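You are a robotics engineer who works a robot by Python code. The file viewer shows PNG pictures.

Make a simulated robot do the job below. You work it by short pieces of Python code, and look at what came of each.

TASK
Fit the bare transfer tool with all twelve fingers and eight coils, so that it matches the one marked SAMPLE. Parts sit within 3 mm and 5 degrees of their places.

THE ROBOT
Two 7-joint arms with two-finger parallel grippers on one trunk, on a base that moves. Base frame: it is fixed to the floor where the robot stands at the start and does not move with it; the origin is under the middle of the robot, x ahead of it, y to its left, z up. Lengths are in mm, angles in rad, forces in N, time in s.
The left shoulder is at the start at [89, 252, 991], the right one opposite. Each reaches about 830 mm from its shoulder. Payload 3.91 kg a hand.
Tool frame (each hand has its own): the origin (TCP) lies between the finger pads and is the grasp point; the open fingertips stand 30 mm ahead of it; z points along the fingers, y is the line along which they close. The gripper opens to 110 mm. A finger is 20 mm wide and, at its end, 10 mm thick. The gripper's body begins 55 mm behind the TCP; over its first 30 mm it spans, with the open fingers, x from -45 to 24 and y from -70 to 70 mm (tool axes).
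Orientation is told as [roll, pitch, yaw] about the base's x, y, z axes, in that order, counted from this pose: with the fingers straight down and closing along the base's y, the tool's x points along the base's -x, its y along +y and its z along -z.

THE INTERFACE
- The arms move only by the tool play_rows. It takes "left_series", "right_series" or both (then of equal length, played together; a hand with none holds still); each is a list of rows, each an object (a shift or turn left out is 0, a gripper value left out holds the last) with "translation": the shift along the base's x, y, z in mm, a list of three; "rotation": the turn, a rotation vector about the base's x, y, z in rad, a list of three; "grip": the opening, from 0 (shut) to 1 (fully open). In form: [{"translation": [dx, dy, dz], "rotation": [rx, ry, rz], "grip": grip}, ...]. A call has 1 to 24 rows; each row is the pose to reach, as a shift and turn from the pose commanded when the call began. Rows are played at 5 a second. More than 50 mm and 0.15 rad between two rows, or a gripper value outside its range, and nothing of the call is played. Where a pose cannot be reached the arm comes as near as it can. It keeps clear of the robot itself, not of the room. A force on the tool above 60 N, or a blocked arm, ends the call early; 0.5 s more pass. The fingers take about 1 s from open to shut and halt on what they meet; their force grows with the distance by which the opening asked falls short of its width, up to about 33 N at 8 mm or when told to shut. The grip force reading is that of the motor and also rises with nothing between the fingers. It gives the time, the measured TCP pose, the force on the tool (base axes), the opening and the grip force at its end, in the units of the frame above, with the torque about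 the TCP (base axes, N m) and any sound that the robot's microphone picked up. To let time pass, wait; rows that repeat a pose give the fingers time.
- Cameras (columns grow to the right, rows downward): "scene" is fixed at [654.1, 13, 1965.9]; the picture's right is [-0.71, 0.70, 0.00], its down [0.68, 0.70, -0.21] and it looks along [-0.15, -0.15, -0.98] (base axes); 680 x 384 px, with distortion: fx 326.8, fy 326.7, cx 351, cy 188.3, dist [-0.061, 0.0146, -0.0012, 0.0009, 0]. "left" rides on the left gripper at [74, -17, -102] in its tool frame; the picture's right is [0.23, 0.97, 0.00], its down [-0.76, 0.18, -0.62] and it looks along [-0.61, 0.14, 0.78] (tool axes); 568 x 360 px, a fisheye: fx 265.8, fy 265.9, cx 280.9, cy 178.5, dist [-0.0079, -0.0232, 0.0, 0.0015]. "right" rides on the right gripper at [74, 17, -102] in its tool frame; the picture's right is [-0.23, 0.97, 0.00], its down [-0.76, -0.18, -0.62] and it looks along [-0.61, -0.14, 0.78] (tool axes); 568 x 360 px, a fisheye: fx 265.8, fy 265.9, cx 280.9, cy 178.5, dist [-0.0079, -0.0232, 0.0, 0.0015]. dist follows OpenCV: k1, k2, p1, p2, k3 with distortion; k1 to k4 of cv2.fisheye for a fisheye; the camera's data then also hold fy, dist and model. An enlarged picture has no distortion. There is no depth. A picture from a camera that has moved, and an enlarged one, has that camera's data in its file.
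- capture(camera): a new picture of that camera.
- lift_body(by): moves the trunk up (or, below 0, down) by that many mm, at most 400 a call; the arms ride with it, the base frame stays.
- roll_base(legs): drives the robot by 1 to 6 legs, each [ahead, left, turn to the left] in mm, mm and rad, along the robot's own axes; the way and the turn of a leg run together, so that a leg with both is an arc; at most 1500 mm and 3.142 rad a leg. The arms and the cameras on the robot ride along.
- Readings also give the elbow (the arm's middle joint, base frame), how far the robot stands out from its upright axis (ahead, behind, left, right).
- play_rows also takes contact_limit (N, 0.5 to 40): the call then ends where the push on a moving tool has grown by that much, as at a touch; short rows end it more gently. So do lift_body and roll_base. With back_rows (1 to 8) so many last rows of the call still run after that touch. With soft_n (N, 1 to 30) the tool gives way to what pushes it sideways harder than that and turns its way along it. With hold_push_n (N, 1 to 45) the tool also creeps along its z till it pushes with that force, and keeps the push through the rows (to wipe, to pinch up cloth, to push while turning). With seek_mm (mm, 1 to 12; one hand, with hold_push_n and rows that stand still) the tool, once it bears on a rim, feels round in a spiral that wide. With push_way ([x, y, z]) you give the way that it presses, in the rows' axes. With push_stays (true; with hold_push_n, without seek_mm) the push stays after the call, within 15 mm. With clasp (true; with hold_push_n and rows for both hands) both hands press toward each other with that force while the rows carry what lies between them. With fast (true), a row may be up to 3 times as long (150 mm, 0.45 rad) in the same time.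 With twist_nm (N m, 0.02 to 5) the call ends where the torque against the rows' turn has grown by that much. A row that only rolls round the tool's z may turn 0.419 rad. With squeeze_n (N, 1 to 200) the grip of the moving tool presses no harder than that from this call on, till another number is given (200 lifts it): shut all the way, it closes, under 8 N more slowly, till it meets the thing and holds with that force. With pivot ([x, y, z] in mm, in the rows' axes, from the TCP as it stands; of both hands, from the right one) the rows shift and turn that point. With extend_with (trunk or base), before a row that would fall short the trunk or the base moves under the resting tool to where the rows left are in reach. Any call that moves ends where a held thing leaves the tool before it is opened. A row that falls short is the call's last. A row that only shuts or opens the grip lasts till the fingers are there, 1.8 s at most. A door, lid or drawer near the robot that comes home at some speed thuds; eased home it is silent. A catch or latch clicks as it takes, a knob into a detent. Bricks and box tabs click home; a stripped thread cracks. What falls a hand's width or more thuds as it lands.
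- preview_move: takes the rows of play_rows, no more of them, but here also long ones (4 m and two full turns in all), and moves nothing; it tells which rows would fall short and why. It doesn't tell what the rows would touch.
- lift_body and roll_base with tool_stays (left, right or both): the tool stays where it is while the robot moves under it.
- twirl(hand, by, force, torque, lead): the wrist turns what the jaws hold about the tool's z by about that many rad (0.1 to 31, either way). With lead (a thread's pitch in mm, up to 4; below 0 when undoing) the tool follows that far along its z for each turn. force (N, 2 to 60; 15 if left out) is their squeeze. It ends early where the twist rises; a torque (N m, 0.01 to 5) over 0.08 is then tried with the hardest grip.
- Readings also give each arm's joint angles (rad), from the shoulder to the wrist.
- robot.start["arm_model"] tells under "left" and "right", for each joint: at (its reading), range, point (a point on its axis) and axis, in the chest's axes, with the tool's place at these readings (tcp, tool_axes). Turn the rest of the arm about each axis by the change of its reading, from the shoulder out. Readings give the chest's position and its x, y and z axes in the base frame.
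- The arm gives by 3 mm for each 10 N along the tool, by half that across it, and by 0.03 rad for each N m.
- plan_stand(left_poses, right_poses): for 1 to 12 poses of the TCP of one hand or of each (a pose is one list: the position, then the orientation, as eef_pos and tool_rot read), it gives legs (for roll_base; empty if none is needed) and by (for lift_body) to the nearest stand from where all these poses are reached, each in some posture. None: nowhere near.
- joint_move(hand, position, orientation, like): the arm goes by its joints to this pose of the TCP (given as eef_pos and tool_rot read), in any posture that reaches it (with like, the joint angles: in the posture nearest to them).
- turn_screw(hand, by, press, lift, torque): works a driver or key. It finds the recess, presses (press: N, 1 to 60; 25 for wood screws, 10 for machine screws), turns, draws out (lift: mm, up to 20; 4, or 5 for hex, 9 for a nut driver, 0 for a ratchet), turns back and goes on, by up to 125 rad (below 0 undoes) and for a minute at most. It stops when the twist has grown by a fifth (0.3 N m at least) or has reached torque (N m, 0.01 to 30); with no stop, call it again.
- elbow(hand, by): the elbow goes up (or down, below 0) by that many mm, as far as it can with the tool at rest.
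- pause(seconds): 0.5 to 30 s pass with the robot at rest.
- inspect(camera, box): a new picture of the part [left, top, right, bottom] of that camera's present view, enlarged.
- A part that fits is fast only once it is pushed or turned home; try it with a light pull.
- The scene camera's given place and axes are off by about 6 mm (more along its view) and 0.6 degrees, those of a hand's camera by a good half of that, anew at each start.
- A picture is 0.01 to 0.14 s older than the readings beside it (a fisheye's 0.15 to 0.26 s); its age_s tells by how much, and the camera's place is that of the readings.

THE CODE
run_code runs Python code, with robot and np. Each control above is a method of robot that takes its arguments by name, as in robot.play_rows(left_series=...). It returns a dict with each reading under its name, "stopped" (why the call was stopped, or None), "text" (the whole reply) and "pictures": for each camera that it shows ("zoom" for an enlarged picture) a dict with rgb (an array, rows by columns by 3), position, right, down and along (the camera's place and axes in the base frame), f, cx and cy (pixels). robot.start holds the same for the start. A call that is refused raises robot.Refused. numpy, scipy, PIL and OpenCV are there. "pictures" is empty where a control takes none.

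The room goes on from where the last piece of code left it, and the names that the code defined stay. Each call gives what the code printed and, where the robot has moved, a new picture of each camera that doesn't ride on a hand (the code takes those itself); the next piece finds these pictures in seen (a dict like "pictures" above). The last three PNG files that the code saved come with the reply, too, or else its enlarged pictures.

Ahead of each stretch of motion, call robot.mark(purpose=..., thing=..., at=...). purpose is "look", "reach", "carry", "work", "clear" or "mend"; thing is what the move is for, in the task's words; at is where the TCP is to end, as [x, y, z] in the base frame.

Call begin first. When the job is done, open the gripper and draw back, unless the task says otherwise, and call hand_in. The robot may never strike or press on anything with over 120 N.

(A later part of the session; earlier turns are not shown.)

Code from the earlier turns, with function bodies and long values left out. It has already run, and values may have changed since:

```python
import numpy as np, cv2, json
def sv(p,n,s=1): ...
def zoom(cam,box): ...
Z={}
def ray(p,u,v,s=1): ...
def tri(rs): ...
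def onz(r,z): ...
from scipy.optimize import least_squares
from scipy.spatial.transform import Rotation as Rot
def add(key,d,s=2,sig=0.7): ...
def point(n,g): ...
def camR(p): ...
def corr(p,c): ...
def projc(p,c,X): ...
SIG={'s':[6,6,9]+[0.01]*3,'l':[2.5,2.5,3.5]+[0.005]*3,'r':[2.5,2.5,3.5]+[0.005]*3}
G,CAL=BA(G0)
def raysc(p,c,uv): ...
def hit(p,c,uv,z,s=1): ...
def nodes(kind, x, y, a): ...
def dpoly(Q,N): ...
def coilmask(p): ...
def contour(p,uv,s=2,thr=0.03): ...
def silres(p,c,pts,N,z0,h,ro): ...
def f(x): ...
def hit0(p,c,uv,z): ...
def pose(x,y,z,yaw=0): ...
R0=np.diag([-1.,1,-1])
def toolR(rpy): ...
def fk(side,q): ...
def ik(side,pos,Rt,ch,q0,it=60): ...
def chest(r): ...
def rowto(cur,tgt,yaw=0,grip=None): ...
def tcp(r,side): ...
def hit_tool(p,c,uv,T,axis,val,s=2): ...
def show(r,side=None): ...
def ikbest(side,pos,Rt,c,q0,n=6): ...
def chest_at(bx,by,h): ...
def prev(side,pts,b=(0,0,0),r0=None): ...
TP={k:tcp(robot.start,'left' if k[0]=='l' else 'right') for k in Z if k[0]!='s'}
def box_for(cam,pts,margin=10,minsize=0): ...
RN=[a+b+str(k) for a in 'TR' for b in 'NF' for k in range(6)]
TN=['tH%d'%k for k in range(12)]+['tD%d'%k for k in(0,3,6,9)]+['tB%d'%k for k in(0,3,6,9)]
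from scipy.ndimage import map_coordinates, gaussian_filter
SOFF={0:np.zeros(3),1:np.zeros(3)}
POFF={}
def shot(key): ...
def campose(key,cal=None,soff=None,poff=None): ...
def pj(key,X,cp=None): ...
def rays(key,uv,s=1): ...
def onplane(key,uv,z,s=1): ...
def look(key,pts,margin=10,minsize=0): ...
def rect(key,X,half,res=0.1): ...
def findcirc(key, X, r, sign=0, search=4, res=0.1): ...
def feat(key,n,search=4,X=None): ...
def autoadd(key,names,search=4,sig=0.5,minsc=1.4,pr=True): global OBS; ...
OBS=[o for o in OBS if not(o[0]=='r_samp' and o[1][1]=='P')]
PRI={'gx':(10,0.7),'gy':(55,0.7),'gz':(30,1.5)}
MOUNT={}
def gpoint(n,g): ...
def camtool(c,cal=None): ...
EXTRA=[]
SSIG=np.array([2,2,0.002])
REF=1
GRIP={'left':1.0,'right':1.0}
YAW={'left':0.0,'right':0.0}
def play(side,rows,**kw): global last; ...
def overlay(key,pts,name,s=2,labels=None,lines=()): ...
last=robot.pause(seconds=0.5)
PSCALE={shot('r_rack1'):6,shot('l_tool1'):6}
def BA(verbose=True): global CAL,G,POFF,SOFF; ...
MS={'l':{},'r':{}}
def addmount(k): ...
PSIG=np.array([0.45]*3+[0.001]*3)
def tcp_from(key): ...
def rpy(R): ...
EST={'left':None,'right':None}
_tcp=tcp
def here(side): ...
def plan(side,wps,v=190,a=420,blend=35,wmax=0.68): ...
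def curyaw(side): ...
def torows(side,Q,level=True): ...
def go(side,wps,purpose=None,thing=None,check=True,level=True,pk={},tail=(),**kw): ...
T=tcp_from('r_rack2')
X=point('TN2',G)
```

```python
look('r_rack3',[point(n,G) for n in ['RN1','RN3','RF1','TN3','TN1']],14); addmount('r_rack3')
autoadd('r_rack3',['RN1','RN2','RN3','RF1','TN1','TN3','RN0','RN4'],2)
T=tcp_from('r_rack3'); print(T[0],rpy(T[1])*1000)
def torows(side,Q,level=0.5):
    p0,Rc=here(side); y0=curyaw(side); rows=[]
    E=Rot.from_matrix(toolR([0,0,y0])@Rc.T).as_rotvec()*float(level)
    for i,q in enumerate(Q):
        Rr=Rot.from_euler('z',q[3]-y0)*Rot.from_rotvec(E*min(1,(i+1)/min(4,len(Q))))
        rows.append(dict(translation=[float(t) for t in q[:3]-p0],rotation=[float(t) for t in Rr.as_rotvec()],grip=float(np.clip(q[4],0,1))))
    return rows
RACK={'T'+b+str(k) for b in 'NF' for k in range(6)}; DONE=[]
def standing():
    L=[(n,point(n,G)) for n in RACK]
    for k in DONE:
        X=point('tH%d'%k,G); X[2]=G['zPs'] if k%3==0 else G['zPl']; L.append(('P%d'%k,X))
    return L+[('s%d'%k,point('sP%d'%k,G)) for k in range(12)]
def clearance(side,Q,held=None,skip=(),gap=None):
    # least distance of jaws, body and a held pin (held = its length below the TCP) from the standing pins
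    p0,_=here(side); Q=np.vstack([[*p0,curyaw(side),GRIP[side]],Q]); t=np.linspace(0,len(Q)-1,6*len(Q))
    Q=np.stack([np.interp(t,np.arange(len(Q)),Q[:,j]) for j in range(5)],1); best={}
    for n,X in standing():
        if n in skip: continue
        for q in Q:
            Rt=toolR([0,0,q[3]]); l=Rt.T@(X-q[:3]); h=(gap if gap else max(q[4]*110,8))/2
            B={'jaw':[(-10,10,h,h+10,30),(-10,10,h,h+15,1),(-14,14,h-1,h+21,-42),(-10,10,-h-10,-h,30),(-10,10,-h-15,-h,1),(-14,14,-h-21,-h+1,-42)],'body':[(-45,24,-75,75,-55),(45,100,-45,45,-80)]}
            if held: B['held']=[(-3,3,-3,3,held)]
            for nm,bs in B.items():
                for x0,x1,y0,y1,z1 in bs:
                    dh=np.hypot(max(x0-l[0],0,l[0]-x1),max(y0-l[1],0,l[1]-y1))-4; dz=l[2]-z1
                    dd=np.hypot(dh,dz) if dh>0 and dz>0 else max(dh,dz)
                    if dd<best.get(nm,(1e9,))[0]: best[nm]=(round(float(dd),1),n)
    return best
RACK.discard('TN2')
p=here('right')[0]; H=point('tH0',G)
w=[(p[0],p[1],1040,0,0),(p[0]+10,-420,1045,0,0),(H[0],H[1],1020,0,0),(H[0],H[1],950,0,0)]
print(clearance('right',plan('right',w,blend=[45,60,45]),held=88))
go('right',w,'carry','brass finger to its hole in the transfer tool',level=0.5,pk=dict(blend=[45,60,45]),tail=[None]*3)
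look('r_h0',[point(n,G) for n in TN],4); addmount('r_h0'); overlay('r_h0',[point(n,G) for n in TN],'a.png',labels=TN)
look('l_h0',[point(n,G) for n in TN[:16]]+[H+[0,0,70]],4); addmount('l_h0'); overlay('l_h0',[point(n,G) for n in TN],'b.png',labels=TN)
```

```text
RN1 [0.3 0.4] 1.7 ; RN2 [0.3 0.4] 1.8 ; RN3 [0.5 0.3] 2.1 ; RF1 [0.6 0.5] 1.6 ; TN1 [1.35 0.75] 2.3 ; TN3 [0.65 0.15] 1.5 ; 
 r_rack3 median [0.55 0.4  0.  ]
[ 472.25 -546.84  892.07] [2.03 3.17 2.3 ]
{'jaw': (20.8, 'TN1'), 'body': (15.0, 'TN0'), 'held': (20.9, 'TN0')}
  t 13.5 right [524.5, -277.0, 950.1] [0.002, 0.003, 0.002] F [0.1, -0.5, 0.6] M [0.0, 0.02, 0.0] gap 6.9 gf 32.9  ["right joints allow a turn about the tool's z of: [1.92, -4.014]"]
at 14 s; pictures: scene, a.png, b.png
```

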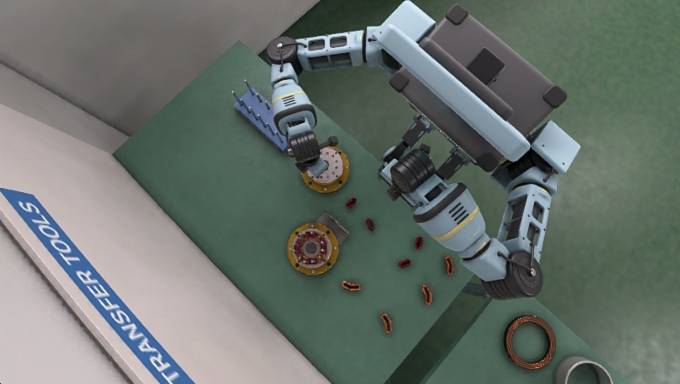

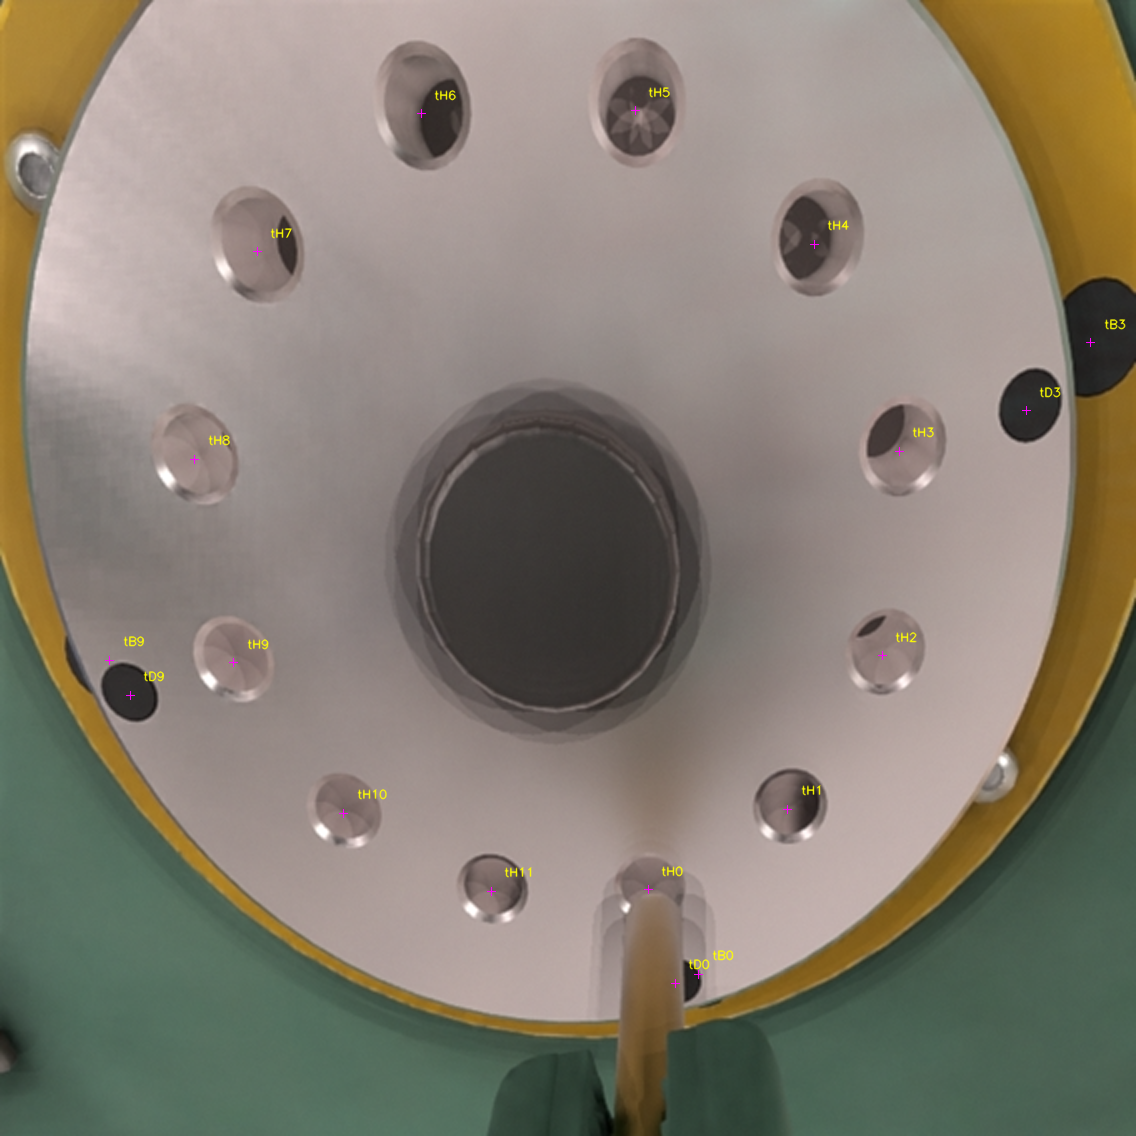

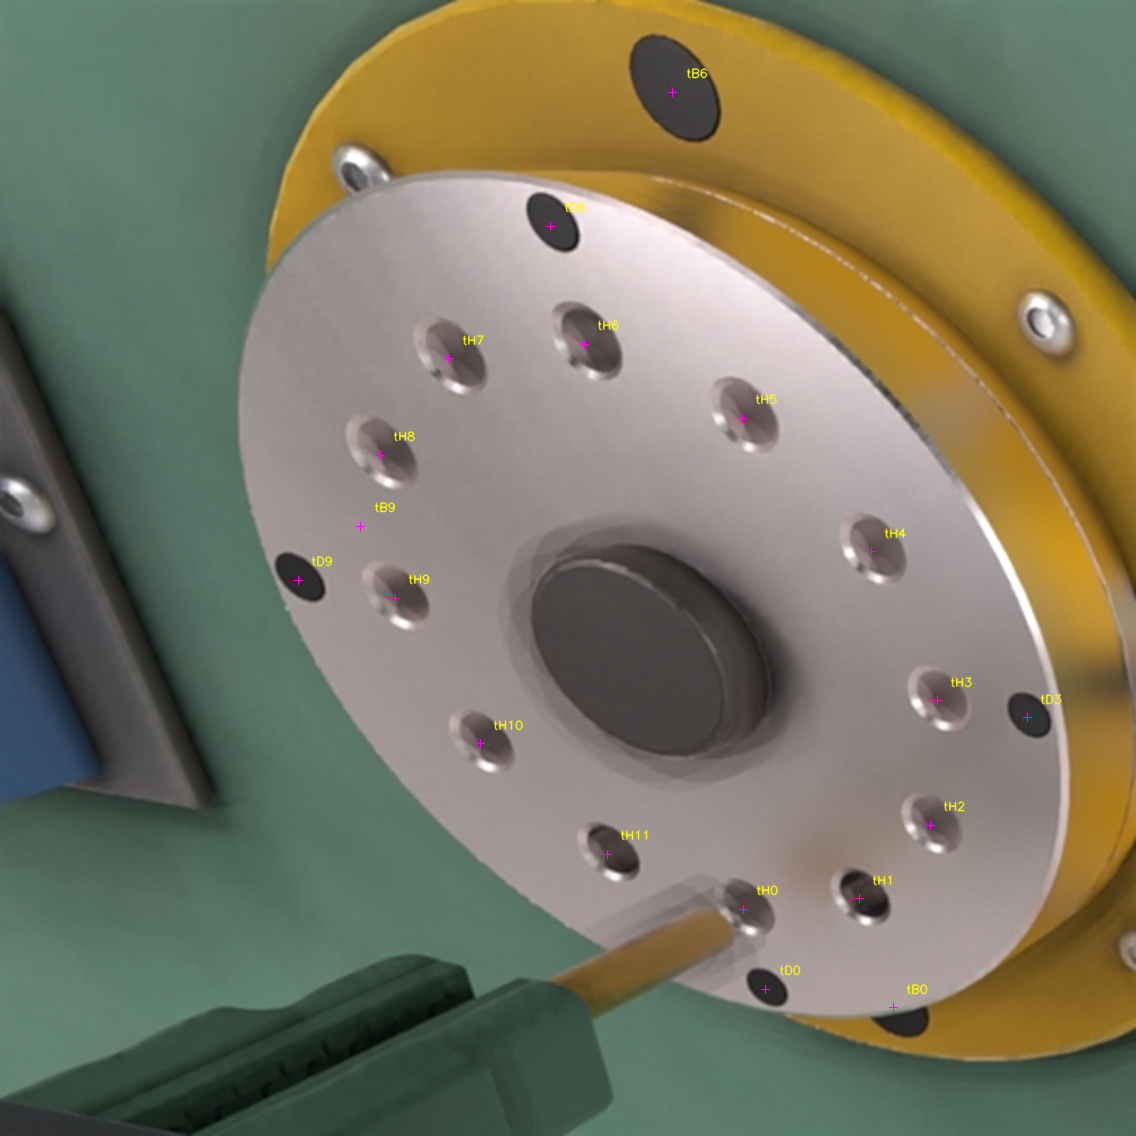

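```python
autoadd('r_h0',['tH%d'%k for k in range(1,12)]+['tD3','tD9'],2,sig=0.7,pr=False,minsc=1.1)
autoadd('l_h0',['tH%d'%k for k in range(1,12)]+['tD3','tD9','tD0','tD6','tB6'],2,sig=0.7,pr=False)
BA()
def strip(key,X,z0,z1,half=9,res=0.05,dz=0.25):
    o,R=campose(key); v=(X-o)[:2]; v=v/np.linalg.norm(v); n=np.array([-v[1],v[0],0])
    ss=np.arange(-half,half+res/2,res); zz=np.arange(z0,z1,dz)
    Pn=np.array([X[0],X[1],0])+ss[None,:,None]*n+zz[:,None,None]*np.array([0,0,1.])
    uv=pj(key,Pn).astype(np.float32)
    return cv2.remap(Z[key]['rgb'],uv[...,0],uv[...,1],cv2.INTER_CUBIC).astype(np.float32),ss,zz,n
def pinline(key,X,z0,z1,r=4.0,smax=3.5,kmax=0.04,res=0.05,kprior=0.03):
    im,ss,zz,n=strip(key,X,z0,z1)
    g=np.sqrt((gaussian_filter(im,(2,2.5,0),order=(0,1,0))**2).sum(2))**0.7
    best=(-1,); zm=zz.mean(); I=np.arange(len(zz))[:,None]; s0=np.arange(-smax,smax,res)
    for k in np.arange(-kmax,kmax+1e-6,0.002):
        c=(s0[None,:]+k*(zz-zm)[:,None]-ss[0])/res
        a=map_coordinates(g,[I+0*c,c-r/res],order=1).mean(0); b=map_coordinates(g,[I+0*c,c+r/res],order=1).mean(0)
        sc=np.sqrt(a*b)*(1-0.05*(k/kprior)**2); j=sc.argmax()
        if sc[j]>best[0]: best=(sc[j],s0[j],k)
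    sc,s,k=best
    big,ss2,zz2,_=strip(key,X,z0-14,z1+8,dz=0.1); big=np.clip(big,0,255).astype(np.uint8)[:,::2].copy()
    for z in (z0,zm,z1):
        for e in(-r,r): cv2.drawMarker(big,(int(round((s+k*(z-zm)+e-ss[0])/0.1)),int((z-zz2[0])/0.1)),(255,0,255),cv2.MARKER_CROSS,7,1)
    return dict(n=n,s=s,k=k,zm=zm,sc=sc,im=big[::-1])
def tiles(L,name,s=1):
    h=max(t.shape[0] for t in L); sv(np.hstack([np.pad(t,((h-t.shape[0],0),(0,6),(0,0))) for t in L]),name,s)
H=point('tH0',G); T=tcp_from('r_h0'); print(H,T[0],rpy(T[1])*1000)
a=pinline('r_h0',H,870,893); b=pinline('l_h0',H,868,905)
for t in(a,b): print(t['n'],t['s'],t['k'],t['zm'],t['sc'])
A=np.array([a['n'][:2],b['n'][:2]])
for z in(860,880,920): print(z,np.linalg.solve(A,[t['s']+t['k']*(z-t['zm']) for t in(a,b)]))
tiles([a['im'],b['im']],'a.png',2)
```

```text
r_h0 median [-0.32  0.28  0.  ]

 l_h0 median [-0.5   0.38  0.  ]
rms 0.41855997554487884
tx=479.718(0.87) ty=-278.662(0.28) tth=0.048(0.00) ztop=853.176(1.74) rH=45.039(0.05) rD=60.518(0.08) rB=78.025(0.10) zB=813.060(1.76) sx=711.456(1.07) sy=-97.441(0.43) sth=0.048(0.00) zPl=952.247(1.70) zPs=907.242(1.72) rx=468.064(0.87) ry=-459.590(0.36) rth=0.047(0.00) rp=43.979(0.06) rw=60.037(0.12) zR=835.531(1.75) zTl=934.947(1.70) zTs=889.738(1.72) gx=9.710(0.15) gy=55.596(0.57) gz=29.239(1.32)
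s [ 3.96  0.97 -3.84] [ 8.42 10.19  0.67]
l [3.16 0.66 2.13] [-4.51 -0.89  1.11]
r [ 1.14 -1.83  2.07] [ 2.41 -0.1  -4.32]
stands {1: [0.0, 0.0, 0.0], 0: [-0.05, 1.32, -0.62]}
   l [ 355.1  -37.4 1232.2] [ 0.15 -0.13 -0.05] [-0.32 -0.1   0.31]
   l [ 355.2  -37.4 1232.1] [ 0.01 -0.    0.06] [-0.2   0.04  0.37]
   l [ 355.6  -37.2 1233.2] [ 0.05 -1.12 -1.1 ] [ 1.26 -0.27  1.11]
   l [ 357.4  -38.4 1231.8] [-0.43  0.07  0.25] [ 0.44 -0.01 -0.89]
   r [ 271.2 -471.7 1169.7] [ 0.43 -0.01  0.22] [-0.02  0.24 -0.3 ]
   r [ 339.3 -530.2 1170.1] [ 1.55 -1.25 -0.59] [-1.46  1.06 -0.6 ]
   r [ 397.8 -528.6 1046.2] [-0.12  0.38  0.12] [0.28 0.35 0.02]
   r [ 398.8 -530.   993.3] [-0.31 -0.17 -0.29] [-0.06 -0.44  0.4 ]
   r [ 450.8 -258.8 1051.3] [ 0.23 -0.08 -0.28] [-0.02 -0.18 -0.19]
('r_rack3', 'TN1') [-1.13 -5.16]
[ 524.71 -276.52  853.18] [ 524.59 -275.94  949.82] [2.4  2.59 2.36]
[0.25 0.97 0.  ] 0.6499999999999853 3.469446951953614e-17 881.375 3.833702802658081
[0.82 0.57 0.  ] 0.5499999999999856 -0.005999999999999971 886.375 2.421181667804718
860 [0.48 0.55]
880 [0.3  0.59]
920 [-0.05  0.68]
at 14 s; pictures: a.png
```

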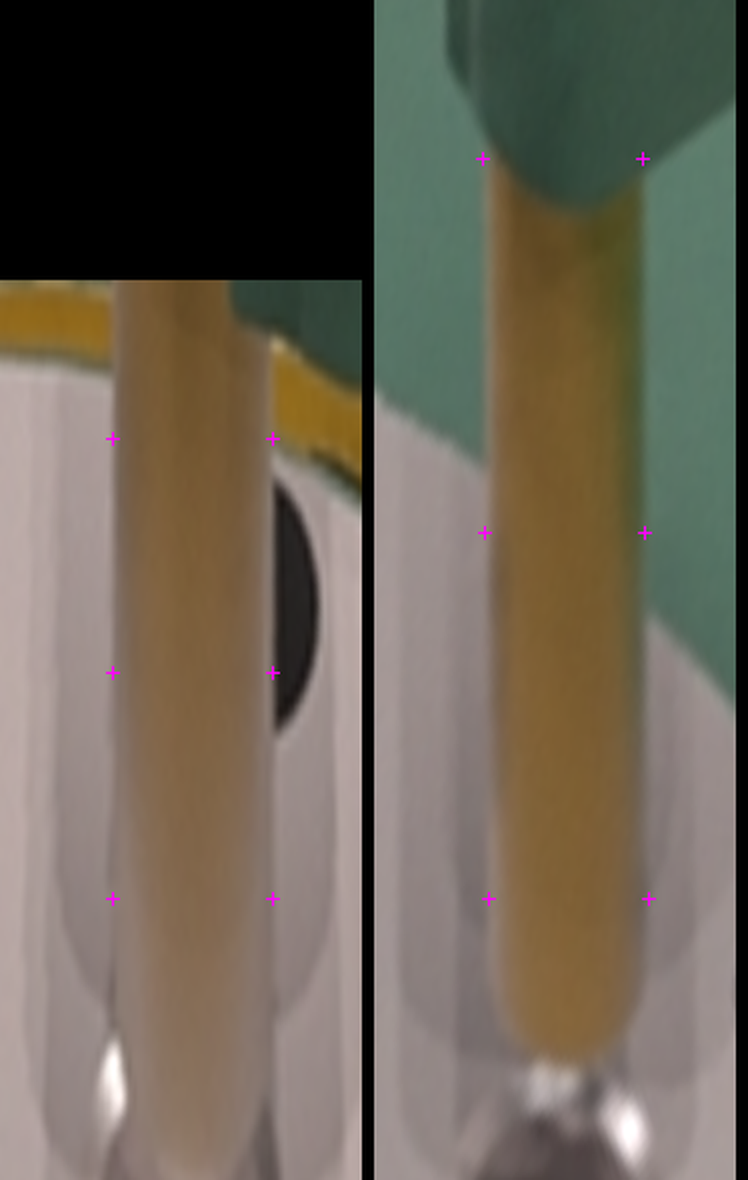

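```python
EST['right']=(last,*T); p=T[0]; e=np.array([0.35,0.58])
x,y=p[:2]-e
go('right',[(x,y,p[2]-7,0,0),(x,y,905.5,0,0)],'work','push the brass finger home in its hole',level=0.5,pk=dict(v=25,a=150,blend=2),contact_limit=10)
look('l_t',[point(n,G) for n in TN[:16]]+[H+[0,0,70]],4); sv(Z['l_t'],'a.png',2)
```

```text
t 15.8 right [523.5, -276.7, 909.4] [0.003, 0.001, 0.002] F [-0.1, 0.6, 7.6] M [0.0, 0.02, -0.01] gap 6.9 gf 33.2  ["right joints allow a turn about the tool's z of: [1.92, -4.014]"]
at 16 s; pictures: scene, a.png
```

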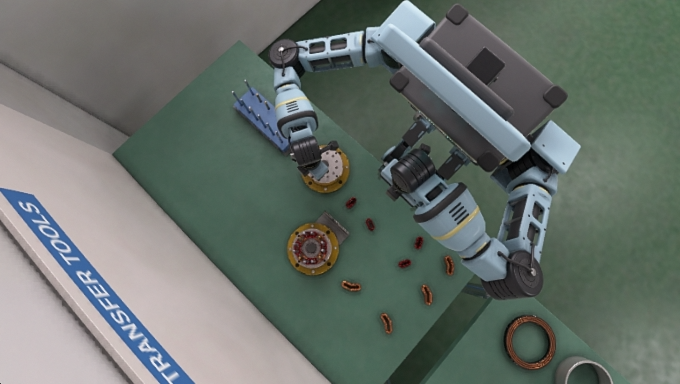

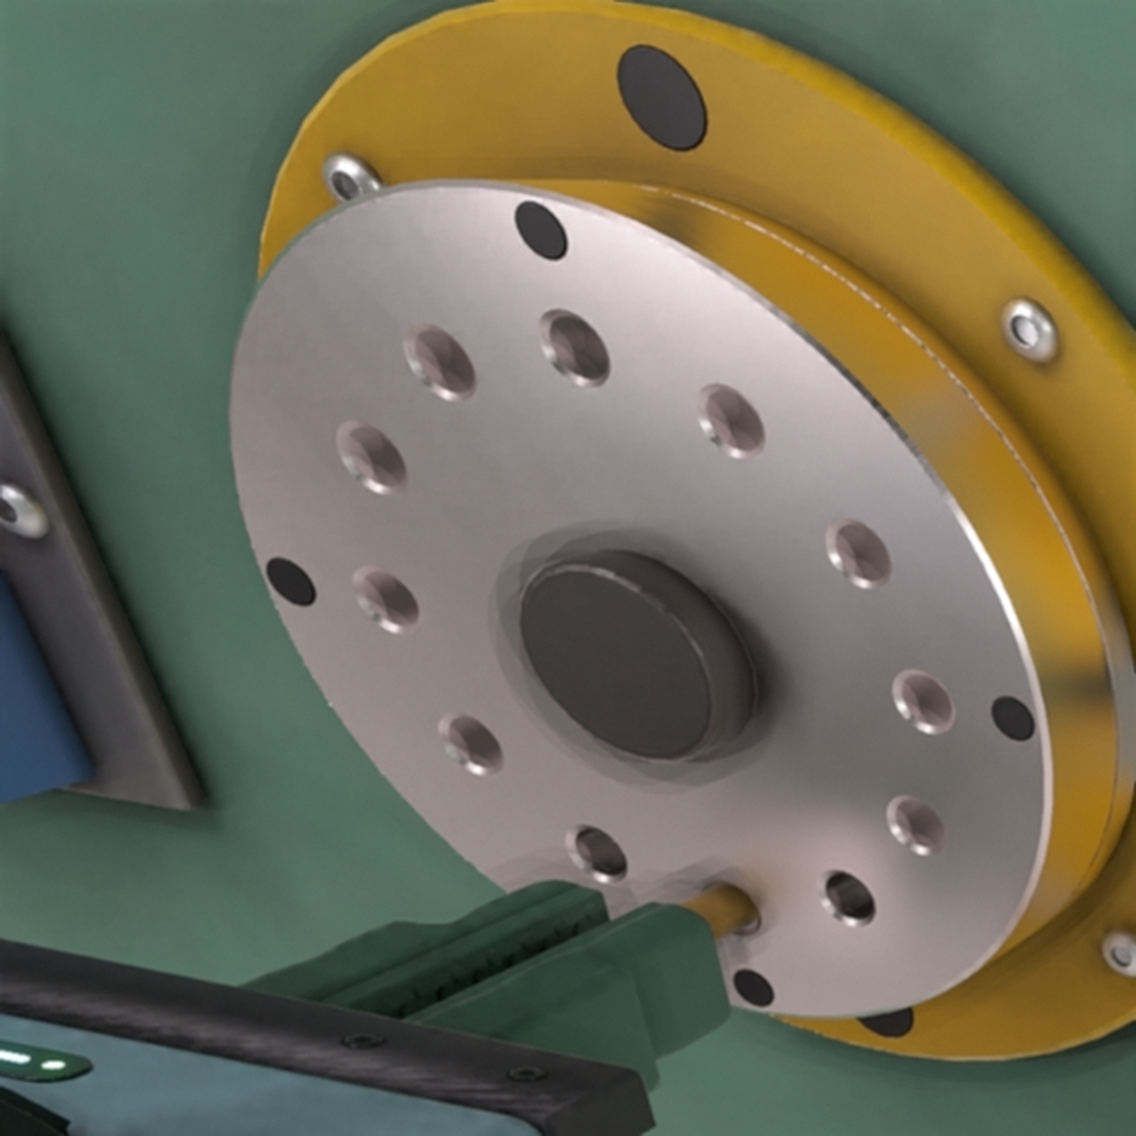

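```python
DONE.append(0); CMDP=np.array([x,y,905.5]); EST['right']=(last,CMDP,_tcp(last,'right')[1])
def go(side,wps,purpose=None,thing=None,check=True,level=0.5,pk={},head=(),tail=(),**kw):
    p0,_=here(side); y0=curyaw(side)
    g0=GRIP[side]
    if len(head): GRIP[side]=head[-1]
    Q=plan(side,wps,**pk); GRIP[side]=g0
    nh=len(head)
    for g in tail: Q=np.vstack([Q,np.r_[Q[-1,:4],Q[-1,4] if g is None else g]])
    rows=[dict(grip=float(g)) for g in head]+torows(side,Q,level)
    assert len(rows)<=24,len(rows)
    if check:
        t=robot.preview_move(**{side+'_series':rows})['text']
        if 'every row is in reach' not in t: raise RuntimeError(t)
    if purpose: robot.mark(purpose=purpose,thing=thing,at=[float(x) for x in wps[-1][:3]])
    r=play(side,rows,**kw); YAW[side]=wps[-1][3]
    if not r['stopped']:
        m,Rm=_tcp(r,side); t=np.array(wps[-1][:3],float)
        EST[side]=(r,t if np.linalg.norm(r[side+'_ft_force'])>2.5 else (t+m)/2,Rm)
    return r
X=point('TN1',G)
robot.mark(purpose='clear',thing='brass finger',at=[float(x),float(y),905.5]); play('right',[dict(grip=0.24)]); EST['right']=(last,CMDP,_tcp(last,'right')[1])
w=[(x,y,1000,0,.24),(X[0],X[1],1000,0,.24),(X[0],X[1],X[2]+3,0,.24)]
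print(clearance('right',plan('right',w,blend=[45,40])))
go('right',w,'reach','next brass finger in the rack',pk=dict(blend=[45,40]),tail=[None]*3)
look('r_t',[point(n,G) for n in ['RN0','RN2','RF1','TN2','RF0']],14); sv(Z['r_t'],'a.png',2)
Ptop=lambda k: point('tH%d'%k,G)+[0,0,(G['zPs'] if k%3==0 else G['zPl'])-G['ztop']]
look('l_t',[point(n,G) for n in TN[:16]]+[Ptop(0)],4); overlay('l_t',[point(n,G) for n in TN]+[Ptop(0)],'b.png')
```

```text
t 16.7 right [523.6, -276.7, 909.3] [0.003, 0.003, 0.002] F [-0.3, 0.3, 0.2] M [-0.04, 0.0, 0.01] gap 26.8 gf 0.2  ["right joints allow a turn about the tool's z of: [1.92, -4.014]"]
{'jaw': (5.7, 'TN0'), 'body': (12.8, 'TN0')}
  t 20.0 right [469.3, -506.7, 895.3] [-0.001, 0.001, -0.003] F [0.2, 1.1, -0.4] M [0.04, 0.03, 0.02] gap 26.8 gf 0.0  ["right joints allow a turn about the tool's z of: [2.443, -3.491]"]
at 20 s; pictures: scene, a.png, b.png
```

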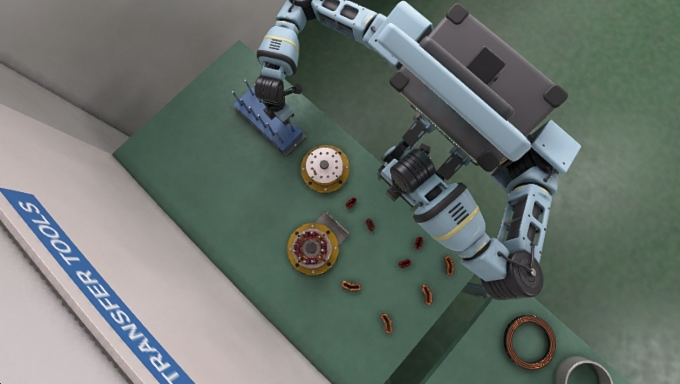

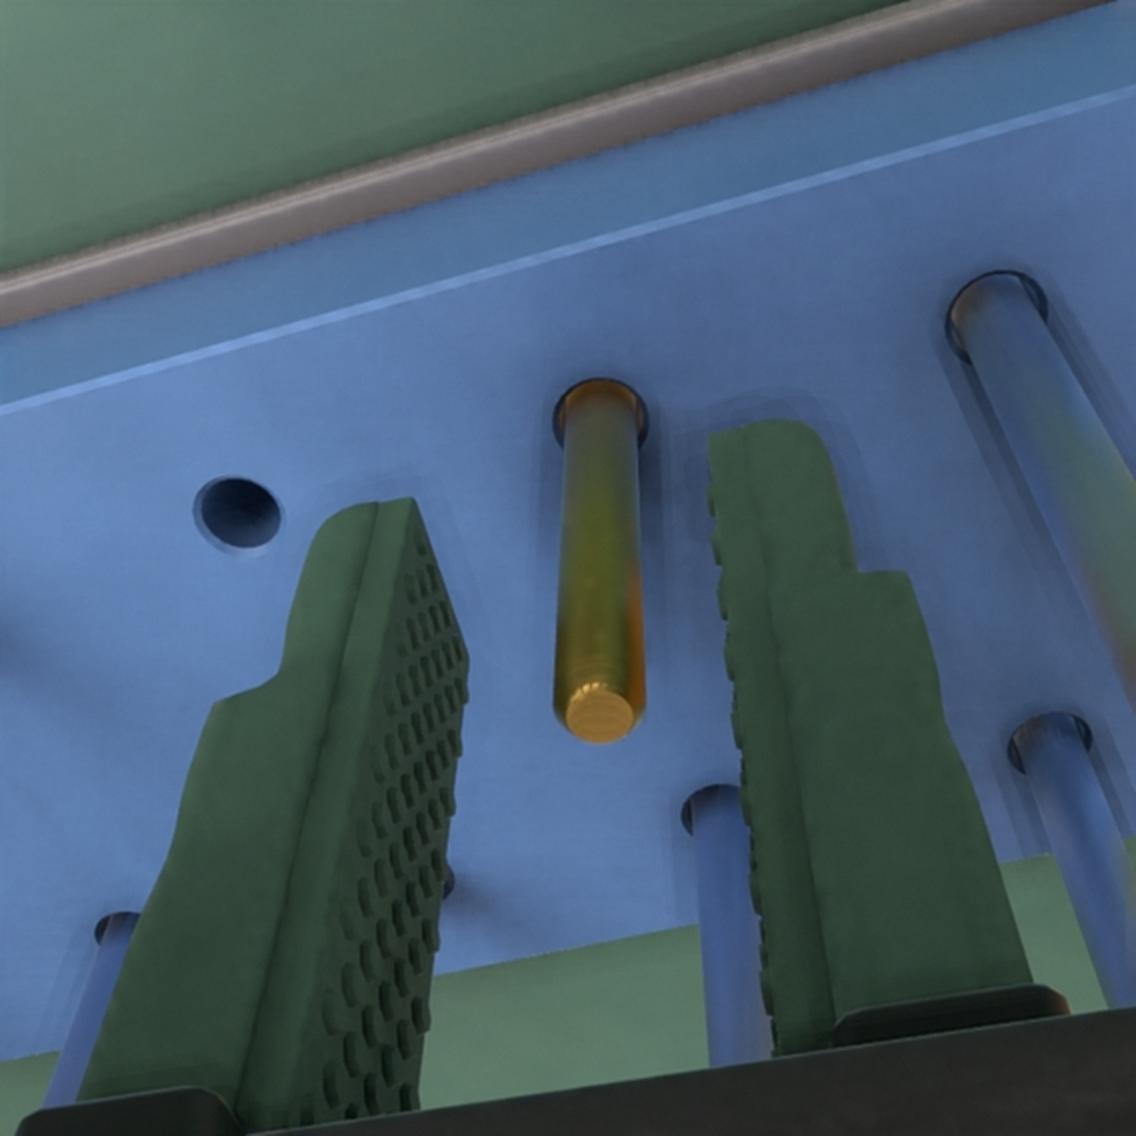

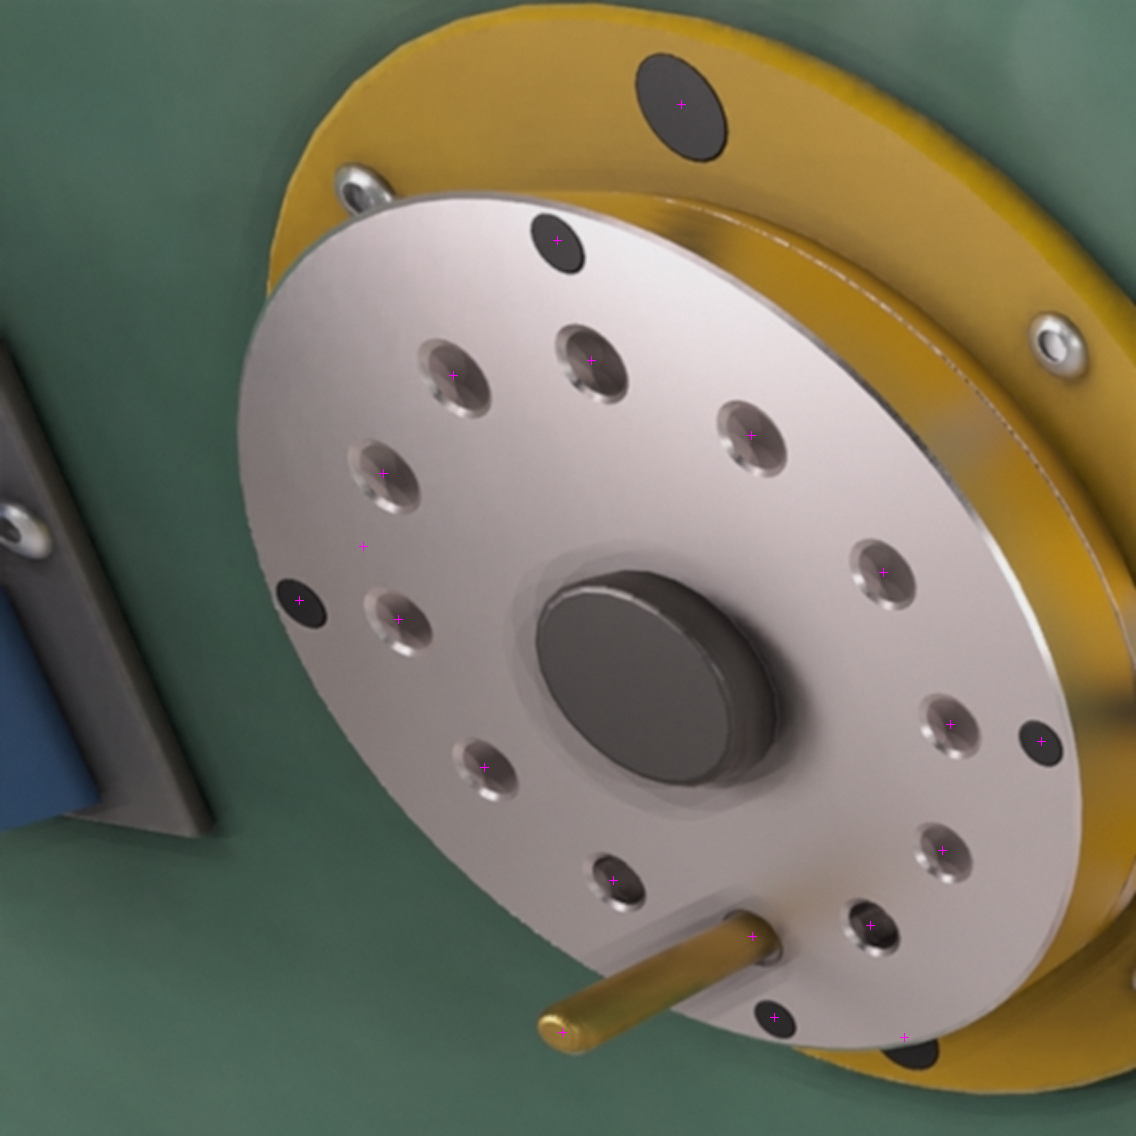

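```python
def locate(key,names,search=3,minsc=1.1,keep=False,pr=True,Xs=None):
    sh=shot(key); POFF.pop(sh,None); H_,W_=Z[key]['rgb'].shape[:2]; F=[]
    for i,n in enumerate(names):
        X=point(n,G) if Xs is None else Xs[i]; uv=pj(key,X)
        if not(12<uv[0]<W_-12 and 12<uv[1]<H_-12): continue
        Y,sc=feat(key,n,search,X)
        if sc>minsc: F.append((n,X,Y,sc))
    dv=np.array([f[2]-f[1] for f in F]); cnt=[(np.linalg.norm(dv-t,axis=1)<0.6).sum() for t in dv]; c=dv[int(np.argmax(cnt))]
    F=[f for f,t in zip(F,dv) if np.linalg.norm(t-c)<0.9]
    X=np.array([f[1] for f in F]); UV=pj(key,np.array([f[2] for f in F]))
    s=least_squares(lambda e:np.r_[((pj(key,X,campose(key,poff={sh:e}))-UV)/0.7).ravel(),e/PSIG],np.zeros(6),x_scale=PSIG,loss='soft_l1',f_scale=1.5)
    POFF[sh]=s.x
    if keep:
        global OBS
        OBS=[o for o in OBS if o[0]!=key]+[(key,f[0],*uv,0.7) for f,uv in zip(F,UV)]
    if pr: print('  loc',key,len(F),'of',len(names),'shift',s.x[:3],s.x[3:]*1000,'rms %.2f'%np.sqrt(np.mean(s.fun[:-6]**2)))
    return len(F)
locate('r_t',['RN0','RN1','RN2','RF0','RF1']); T=tcp_from('r_t'); print(T[0],rpy(T[1])*1000,point('TN1',G))
locate('l_t',TN[1:16]+['tB6'])
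look('s_t',[point(n,G) for n in TN[:16]]+[Ptop(0)],4)
def topof(k,keys,search=3):
    rs=[]
    for key in keys:
        Y,sc=findcirc(key,Ptop(k),2.8,-1,search); o,_=campose(key); rs.append((o,(Y-o)/np.linalg.norm(Y-o)))
    X,e=tri(rs); return X-Ptop(k),e
print(topof(0,['l_t','s_t']))
print(topof.__name__,[ (k,findcirc(k,Ptop(0),2.8,-1,3)[0]-Ptop(0)) for k in('l_t','s_t')])
tiles([np.clip(rect(k,Ptop(0),10,0.05)[0],0,255).astype(np.uint8) for k in('l_t','s_t')]+[np.clip(rect(k,point('sP6',G),10,0.05)[0],0,255).astype(np.uint8) for k in('l_samp','s_samp')],'a.png')
print(last['text'])
```

```text
loc r_t 4 of 5 shift [ 1.34 -1.52 -0.65] [-0.48  0.   -0.5 ] rms 0.74
[ 469.6  -505.22  893.99] [ 0.47 -0.11 -2.17] [ 470.12 -503.52  889.74]
  loc l_t 16 of 16 shift [-0.28  0.19  0.14] [-0.04  0.35 -0.3 ] rms 0.21
(array([-0.43, -0.06,  0.83]), [0.22, 0.22])
topof [('l_t', array([-0.1, -0.9,  0. ])), ('s_t', array([-0.4, -0.1,  0. ]))]
time_s: 20.0
left_eef_pos: [429.5, -18.7, 1130.9]
left_tool_rot: [0.0, 0.0, 0.002]
left_ft_force: [0.4, -0.2, 0.2]
left_mean force: [0.44, -0.22, 0.01]
left_wrist_torque: [-0.03, 0.01, -0.02]
left_finger_gap: 109.9
left_gripper_force: 0.1
left_joint angles: [2.375, 0.37, -1.395, 1.967, -1.143, 1.712, -1.484]
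left_elbow: [429.0, 284.1, 1264.8]
right_eef_pos: [469.3, -506.7, 895.3]
right_tool_rot: [-0.001, 0.001, -0.003]
right_ft_force: [0.2, 1.1, -0.4]
right_mean force: [-0.34, 0.0, 0.34]
right_wrist_torque: [0.04, 0.03, 0.02]
right_finger_gap: 26.8
right_gripper_force: 0.0
right_joint angles: [1.534, 1.45, -1.251, 2.002, 1.45, -1.447, 0.553]
right_elbow: [193.8, -638.7, 1124.6]
right joints allow a turn about the tool's z of: [2.443, -3.491]
trunk travel left (down, up): [-410.0, 104.0]
robot x, y, heading: [68.7, -66.9, -0.0]
stands out: [452.0, 286.0, 406.0, 647.0]
chest position: [111.7, -60.0, 1156.6]
chest axes: [[0.9013, 0.0, -0.4332], [0.0, 1.0, 0.0], [0.4332, 0.0, 0.9013]]
at 20 s; pictures: a.png
```

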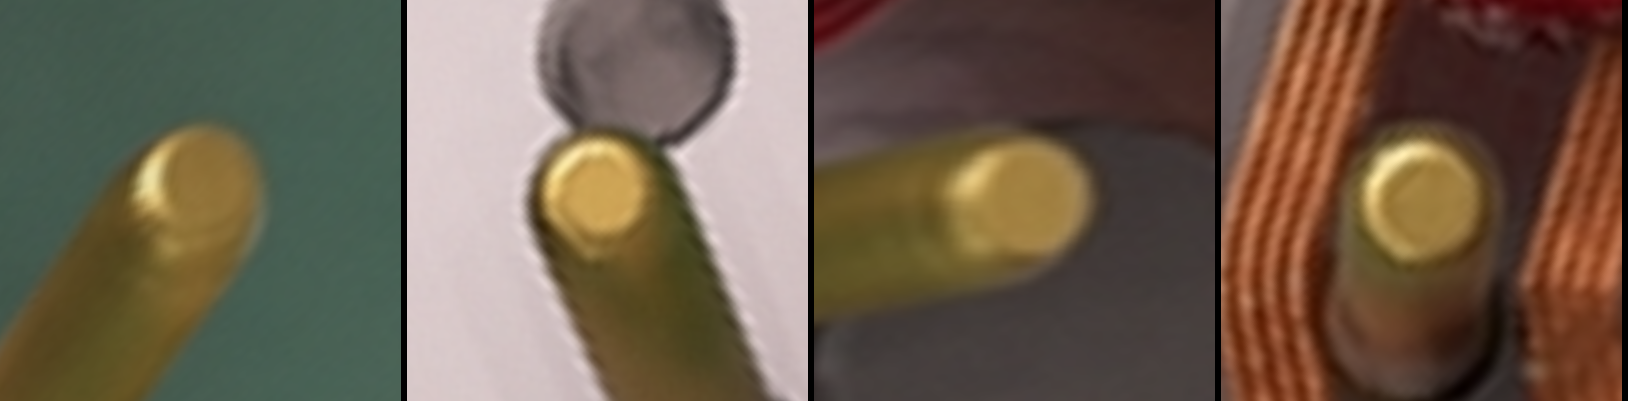

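```python
PSIG=np.array([0.7]*3+[0.001]*3)
LEN={'s':84.0,'l':129.0}
def kind(k): return 's' if k%3==0 else 'l'
def grasp_here(n,T,yaw=0.0):
    X=point(n,G); EST['right']=(last,*T)
    go('right',[(X[0],X[1],X[2]+3,yaw,.24)],'reach',('brass' if n in('TN1','TN2','TN3','TN4') else 'steel')+' finger in the rack',pk=dict(v=90,a=250),tail=[0.0])
    assert 5<last['right_finger_gap']<9
    RACK.discard(n)
def carry(k,yaw=0.0,ztop=None,via=None):
    global HOV
    p=here('right')[0]; y0=curyaw('right'); H=point('tH%d'%k,G); L=LEN[kind(k)]+3
    zh=G['ztop']+L+8
    for zt in np.arange(zh+30,1110,8):
        w=[(p[0],p[1],max(zt,p[2]+85),y0,0),(H[0],H[1],zt,yaw,0),(H[0],H[1],zh,yaw,0)]
        pk=dict(blend=[45,40],v=200); c=clearance('right',plan('right',w,**pk),held=L,gap=8)
        if c['held'][0]>11 and c['jaw'][0]>6.5 and c['body'][0]>8: break
    else: raise RuntimeError(c)
    print('  arc',zt,c)
    go('right',w,'carry',('brass' if k%3==0 else 'steel')+' finger to its hole in the transfer tool',pk=pk,tail=[None]*3)
def measure(k,tag):
    H=point('tH%d'%k,G); free=['tH%d'%j for j in range(12) if j not in DONE and j!=k]+['tD0','tD3','tD6','tD9','tB3','tB6','tB9']
    top=LEN[kind(k)]-27
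    kr,kl='r_'+tag,'l_'+tag
    look(kr,[point(n,G) for n in TN[:16]]+[H+[0,0,top]],5); addmount(kr); locate(kr,free)
    look(kl,[point(n,G) for n in TN[:16]]+[H+[0,0,top]],4); locate(kl,free)
    T=tcp_from(kr); z0=H[2]+14
    a=pinline(kr,H,z0,H[2]+top*0.62); b=pinline(kl,H,z0,H[2]+top*0.82)
    A=np.array([a['n'][:2],b['n'][:2]]); off=lambda z:np.linalg.solve(A,[t['s']+t['k']*(z-t['zm']) for t in(a,b)])
    e=off(H[2]+16); tl=(off(H[2]+116)-e)/100
    print('  tcp-hole',T[0]-H,'rpy',rpy(T[1])*1000,'| pin off',e,'slope',tl*1000,'scores %.1f %.1f'%(a['sc'],b['sc']),'det %.2f'%np.linalg.det(A))
    tiles([a['im'],b['im']],'c.png',1); overlay(kr,[point(n,G) for n in TN[:16]],'a.png',s=1.5); overlay(kl,[point(n,G) for n in TN[:16]],'b.png',s=1.5)
    return T,e,tl
grasp_here('TN1',T)
carry(3)
M=measure(3,'h3')
```

```text
t 20.7 right [469.4, -503.5, 892.5] [-0.003, -0.001, -0.003] F [1.2, 0.2, 0.6] M [-0.01, 0.0, -0.01] gap 6.8 gf 33.0  ["right joints allow a turn about the tool's z of: [2.443, -3.491]"]
  arc 1042.1761241535937 {'jaw': (14.9, 'TN0'), 'body': (12.7, 'TN0'), 'held': (16.4, 'TN0')}
  t 24.4 right [477.6, -233.3, 947.9] [-0.001, -0.001, -0.003] F [0.0, 0.8, 0.1] M [0.0, -0.02, -0.02] gap 6.7 gf 33.1  ["right joints allow a turn about the tool's z of: [1.571, -4.363]"]
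  loc r_h3 11 of 17 shift [ 0.49 -0.97  0.46] [-0.39 -0.18 -0.09] rms 0.33
  loc l_h3 14 of 17 shift [-0.4   0.11  0.25] [-0.11  0.12 -0.3 ] rms 0.27
  tcp-hole [ 0.76  0.67 95.06] rpy [ 1.1  -1.72 -3.45] | pin off [0.66 0.96] slope [-6.68 -4.41] scores 2.5 1.9 det -0.69
at 24 s; pictures: scene, c.png, a.png, b.png
```

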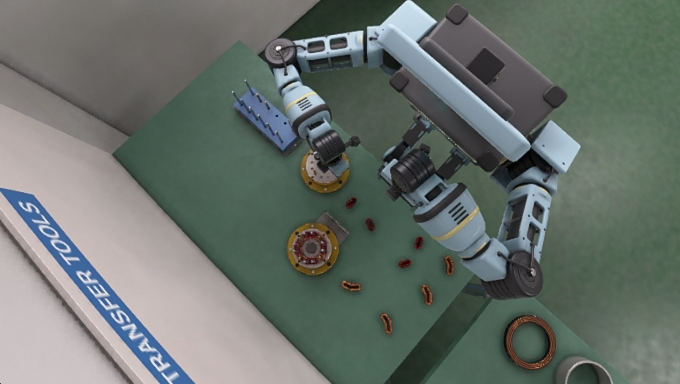

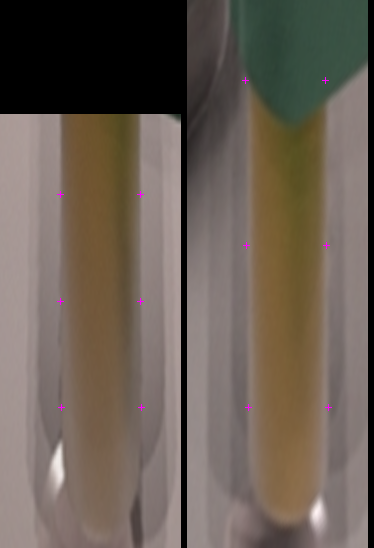

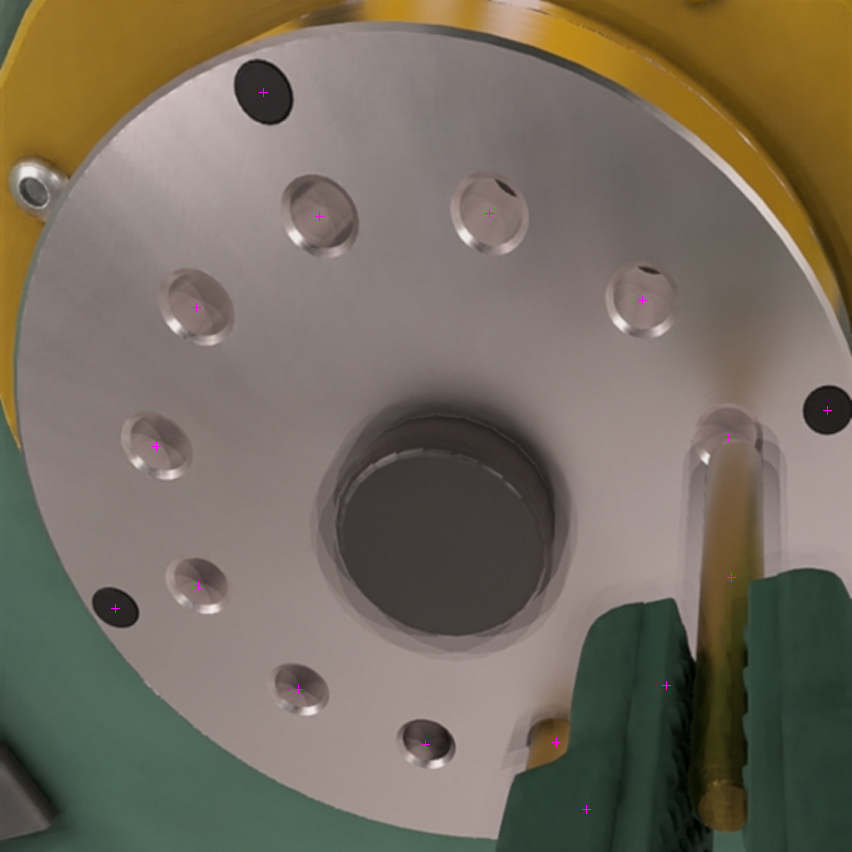

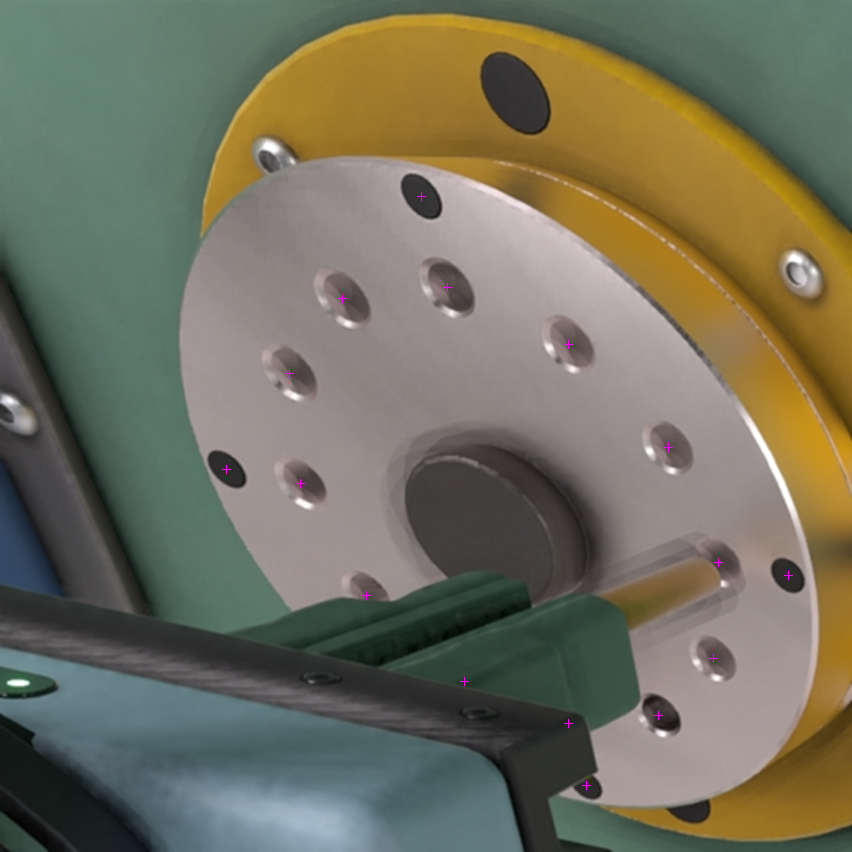

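```python
def insert(k,M,yaw=0.0,lim=10):
    T,e,tl=M; EST['right']=(last,*T); p=T[0]; x,y=p[:2]-e; assert np.linalg.norm(e)<4
    zs=Ptop(k)[2]+3; nm=('brass' if k%3==0 else 'steel')+' finger'
    r=go('right',[(x,y,p[2]-5,yaw,0),(x,y,zs-4,yaw,0)],'work','push the '+nm+' home in its hole',pk=dict(v=25,a=150,blend=2),contact_limit=lim)
    dz=r['right_eef_pos'][2]-zs; print('  seat error %.1f'%dz); return dz
def release(k):
    p=last['right_eef_pos']; robot.mark(purpose='clear',thing=('brass' if k%3==0 else 'steel')+' finger',at=p)
    play('right',[dict(grip=0.22)]); DONE.append(k)
def reach(n,yaw=0.0):
    p=here('right')[0]; y0=curyaw('right'); X=point(n,G); zh=X[2]+42
    for zt in np.arange(max(zh,p[2]+40)+8,1100,8):
        w=[(p[0],p[1],zt,y0,.22),(X[0],X[1],zt,yaw,.22),(X[0],X[1],zh,yaw,.22)]
        pk=dict(blend=[32,35],v=200); Q=plan('right',w,**pk); c=clearance('right',Q[2:] if False else Q,skip=('P%d'%DONE[-1],))
        c2=clearance('right',Q)
        far=[q for q in Q if np.linalg.norm(q[:2]-p[:2])>3]
        if c['jaw'][0]>5.5 and c['body'][0]>8 and far[0][2]>Ptop(DONE[-1])[2]+36: break
    else: raise RuntimeError(c)
    print('  arc',zt,c,c2)
    go('right',w,'reach',('brass' if n in('TN1','TN2','TN3','TN4') else 'steel')+' finger in the rack',pk=pk,tail=[None]*3)
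    j=int(n[2]); names=['R'+b+str(i) for b in 'NF' for i in range(max(0,j-2),min(6,j+3))]
    key='r_'+n; look(key,[point(m,G) for m in names]+[X],8); addmount(key)
    locate(key,names,minsc=1.0); T=tcp_from(key)
    Y,sc=findcirc(key,X,2.8,-1,3); print('  tcp-pin',T[0]-X,'rpy',rpy(T[1])*1000,'top seen off',(Y-X)[:2],round(float(sc),1))
    overlay(key,[point(m,G) for m in names]+[X],'a.png',s=1.5)
    return T
dz=insert(3,M); assert abs(dz)<1.8
release(3); T=reach('TN3')
```

```text
t 27.2 right [477.8, -233.1, 911.7] [-0.002, -0.001, 0.007] F [-0.6, 0.0, 0.8] M [-0.04, -0.03, -0.02] gap 6.7 gf 33.0 STOP:stopped in row 10 (right hand): the force on the tool changed by as much as was asked; the commanded pose now lies on the row's line, as far along as the tool got ["right joints allow a turn about the tool's z of: [1.571, -4.363]", "stopped in row 10 (right hand): the force on the tool changed by as much as was asked; the commanded pose now lies on the row's line, as far along as the tool got"]
  seat error 1.5
  t 27.7 right [477.8, -233.1, 911.7] [-0.002, -0.001, 0.007] F [-0.3, 0.0, 0.4] M [0.0, -0.02, -0.04] gap 23.7 gf 0.1  ["right joints allow a turn about the tool's z of: [1.571, -4.363]"]
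  arc 975.7 {'jaw': (10.8, 'TN0'), 'body': (52.5, 'TN5')} {'jaw': (7.5, 'P3'), 'body': (52.5, 'TN5')}
  t 31.2 right [475.1, -592.0, 930.7] [0.002, 0.001, -0.001] F [0.5, 0.2, 0.6] M [0.03, 0.0, -0.05] gap 23.7 gf 0.1  ["right joints allow a turn about the tool's z of: [2.618, -3.142]"]
  loc r_TN3 9 of 10 shift [ 0.09 -1.11  0.81] [-0.29 -0.36 -0.47] rms 0.42
  tcp-pin [ 0.28 -1.4  40.59] rpy [ 2.84  0.12 -1.63] top seen off [-0.2 -0.2] 1.8
at 31 s; pictures: scene, a.png
```

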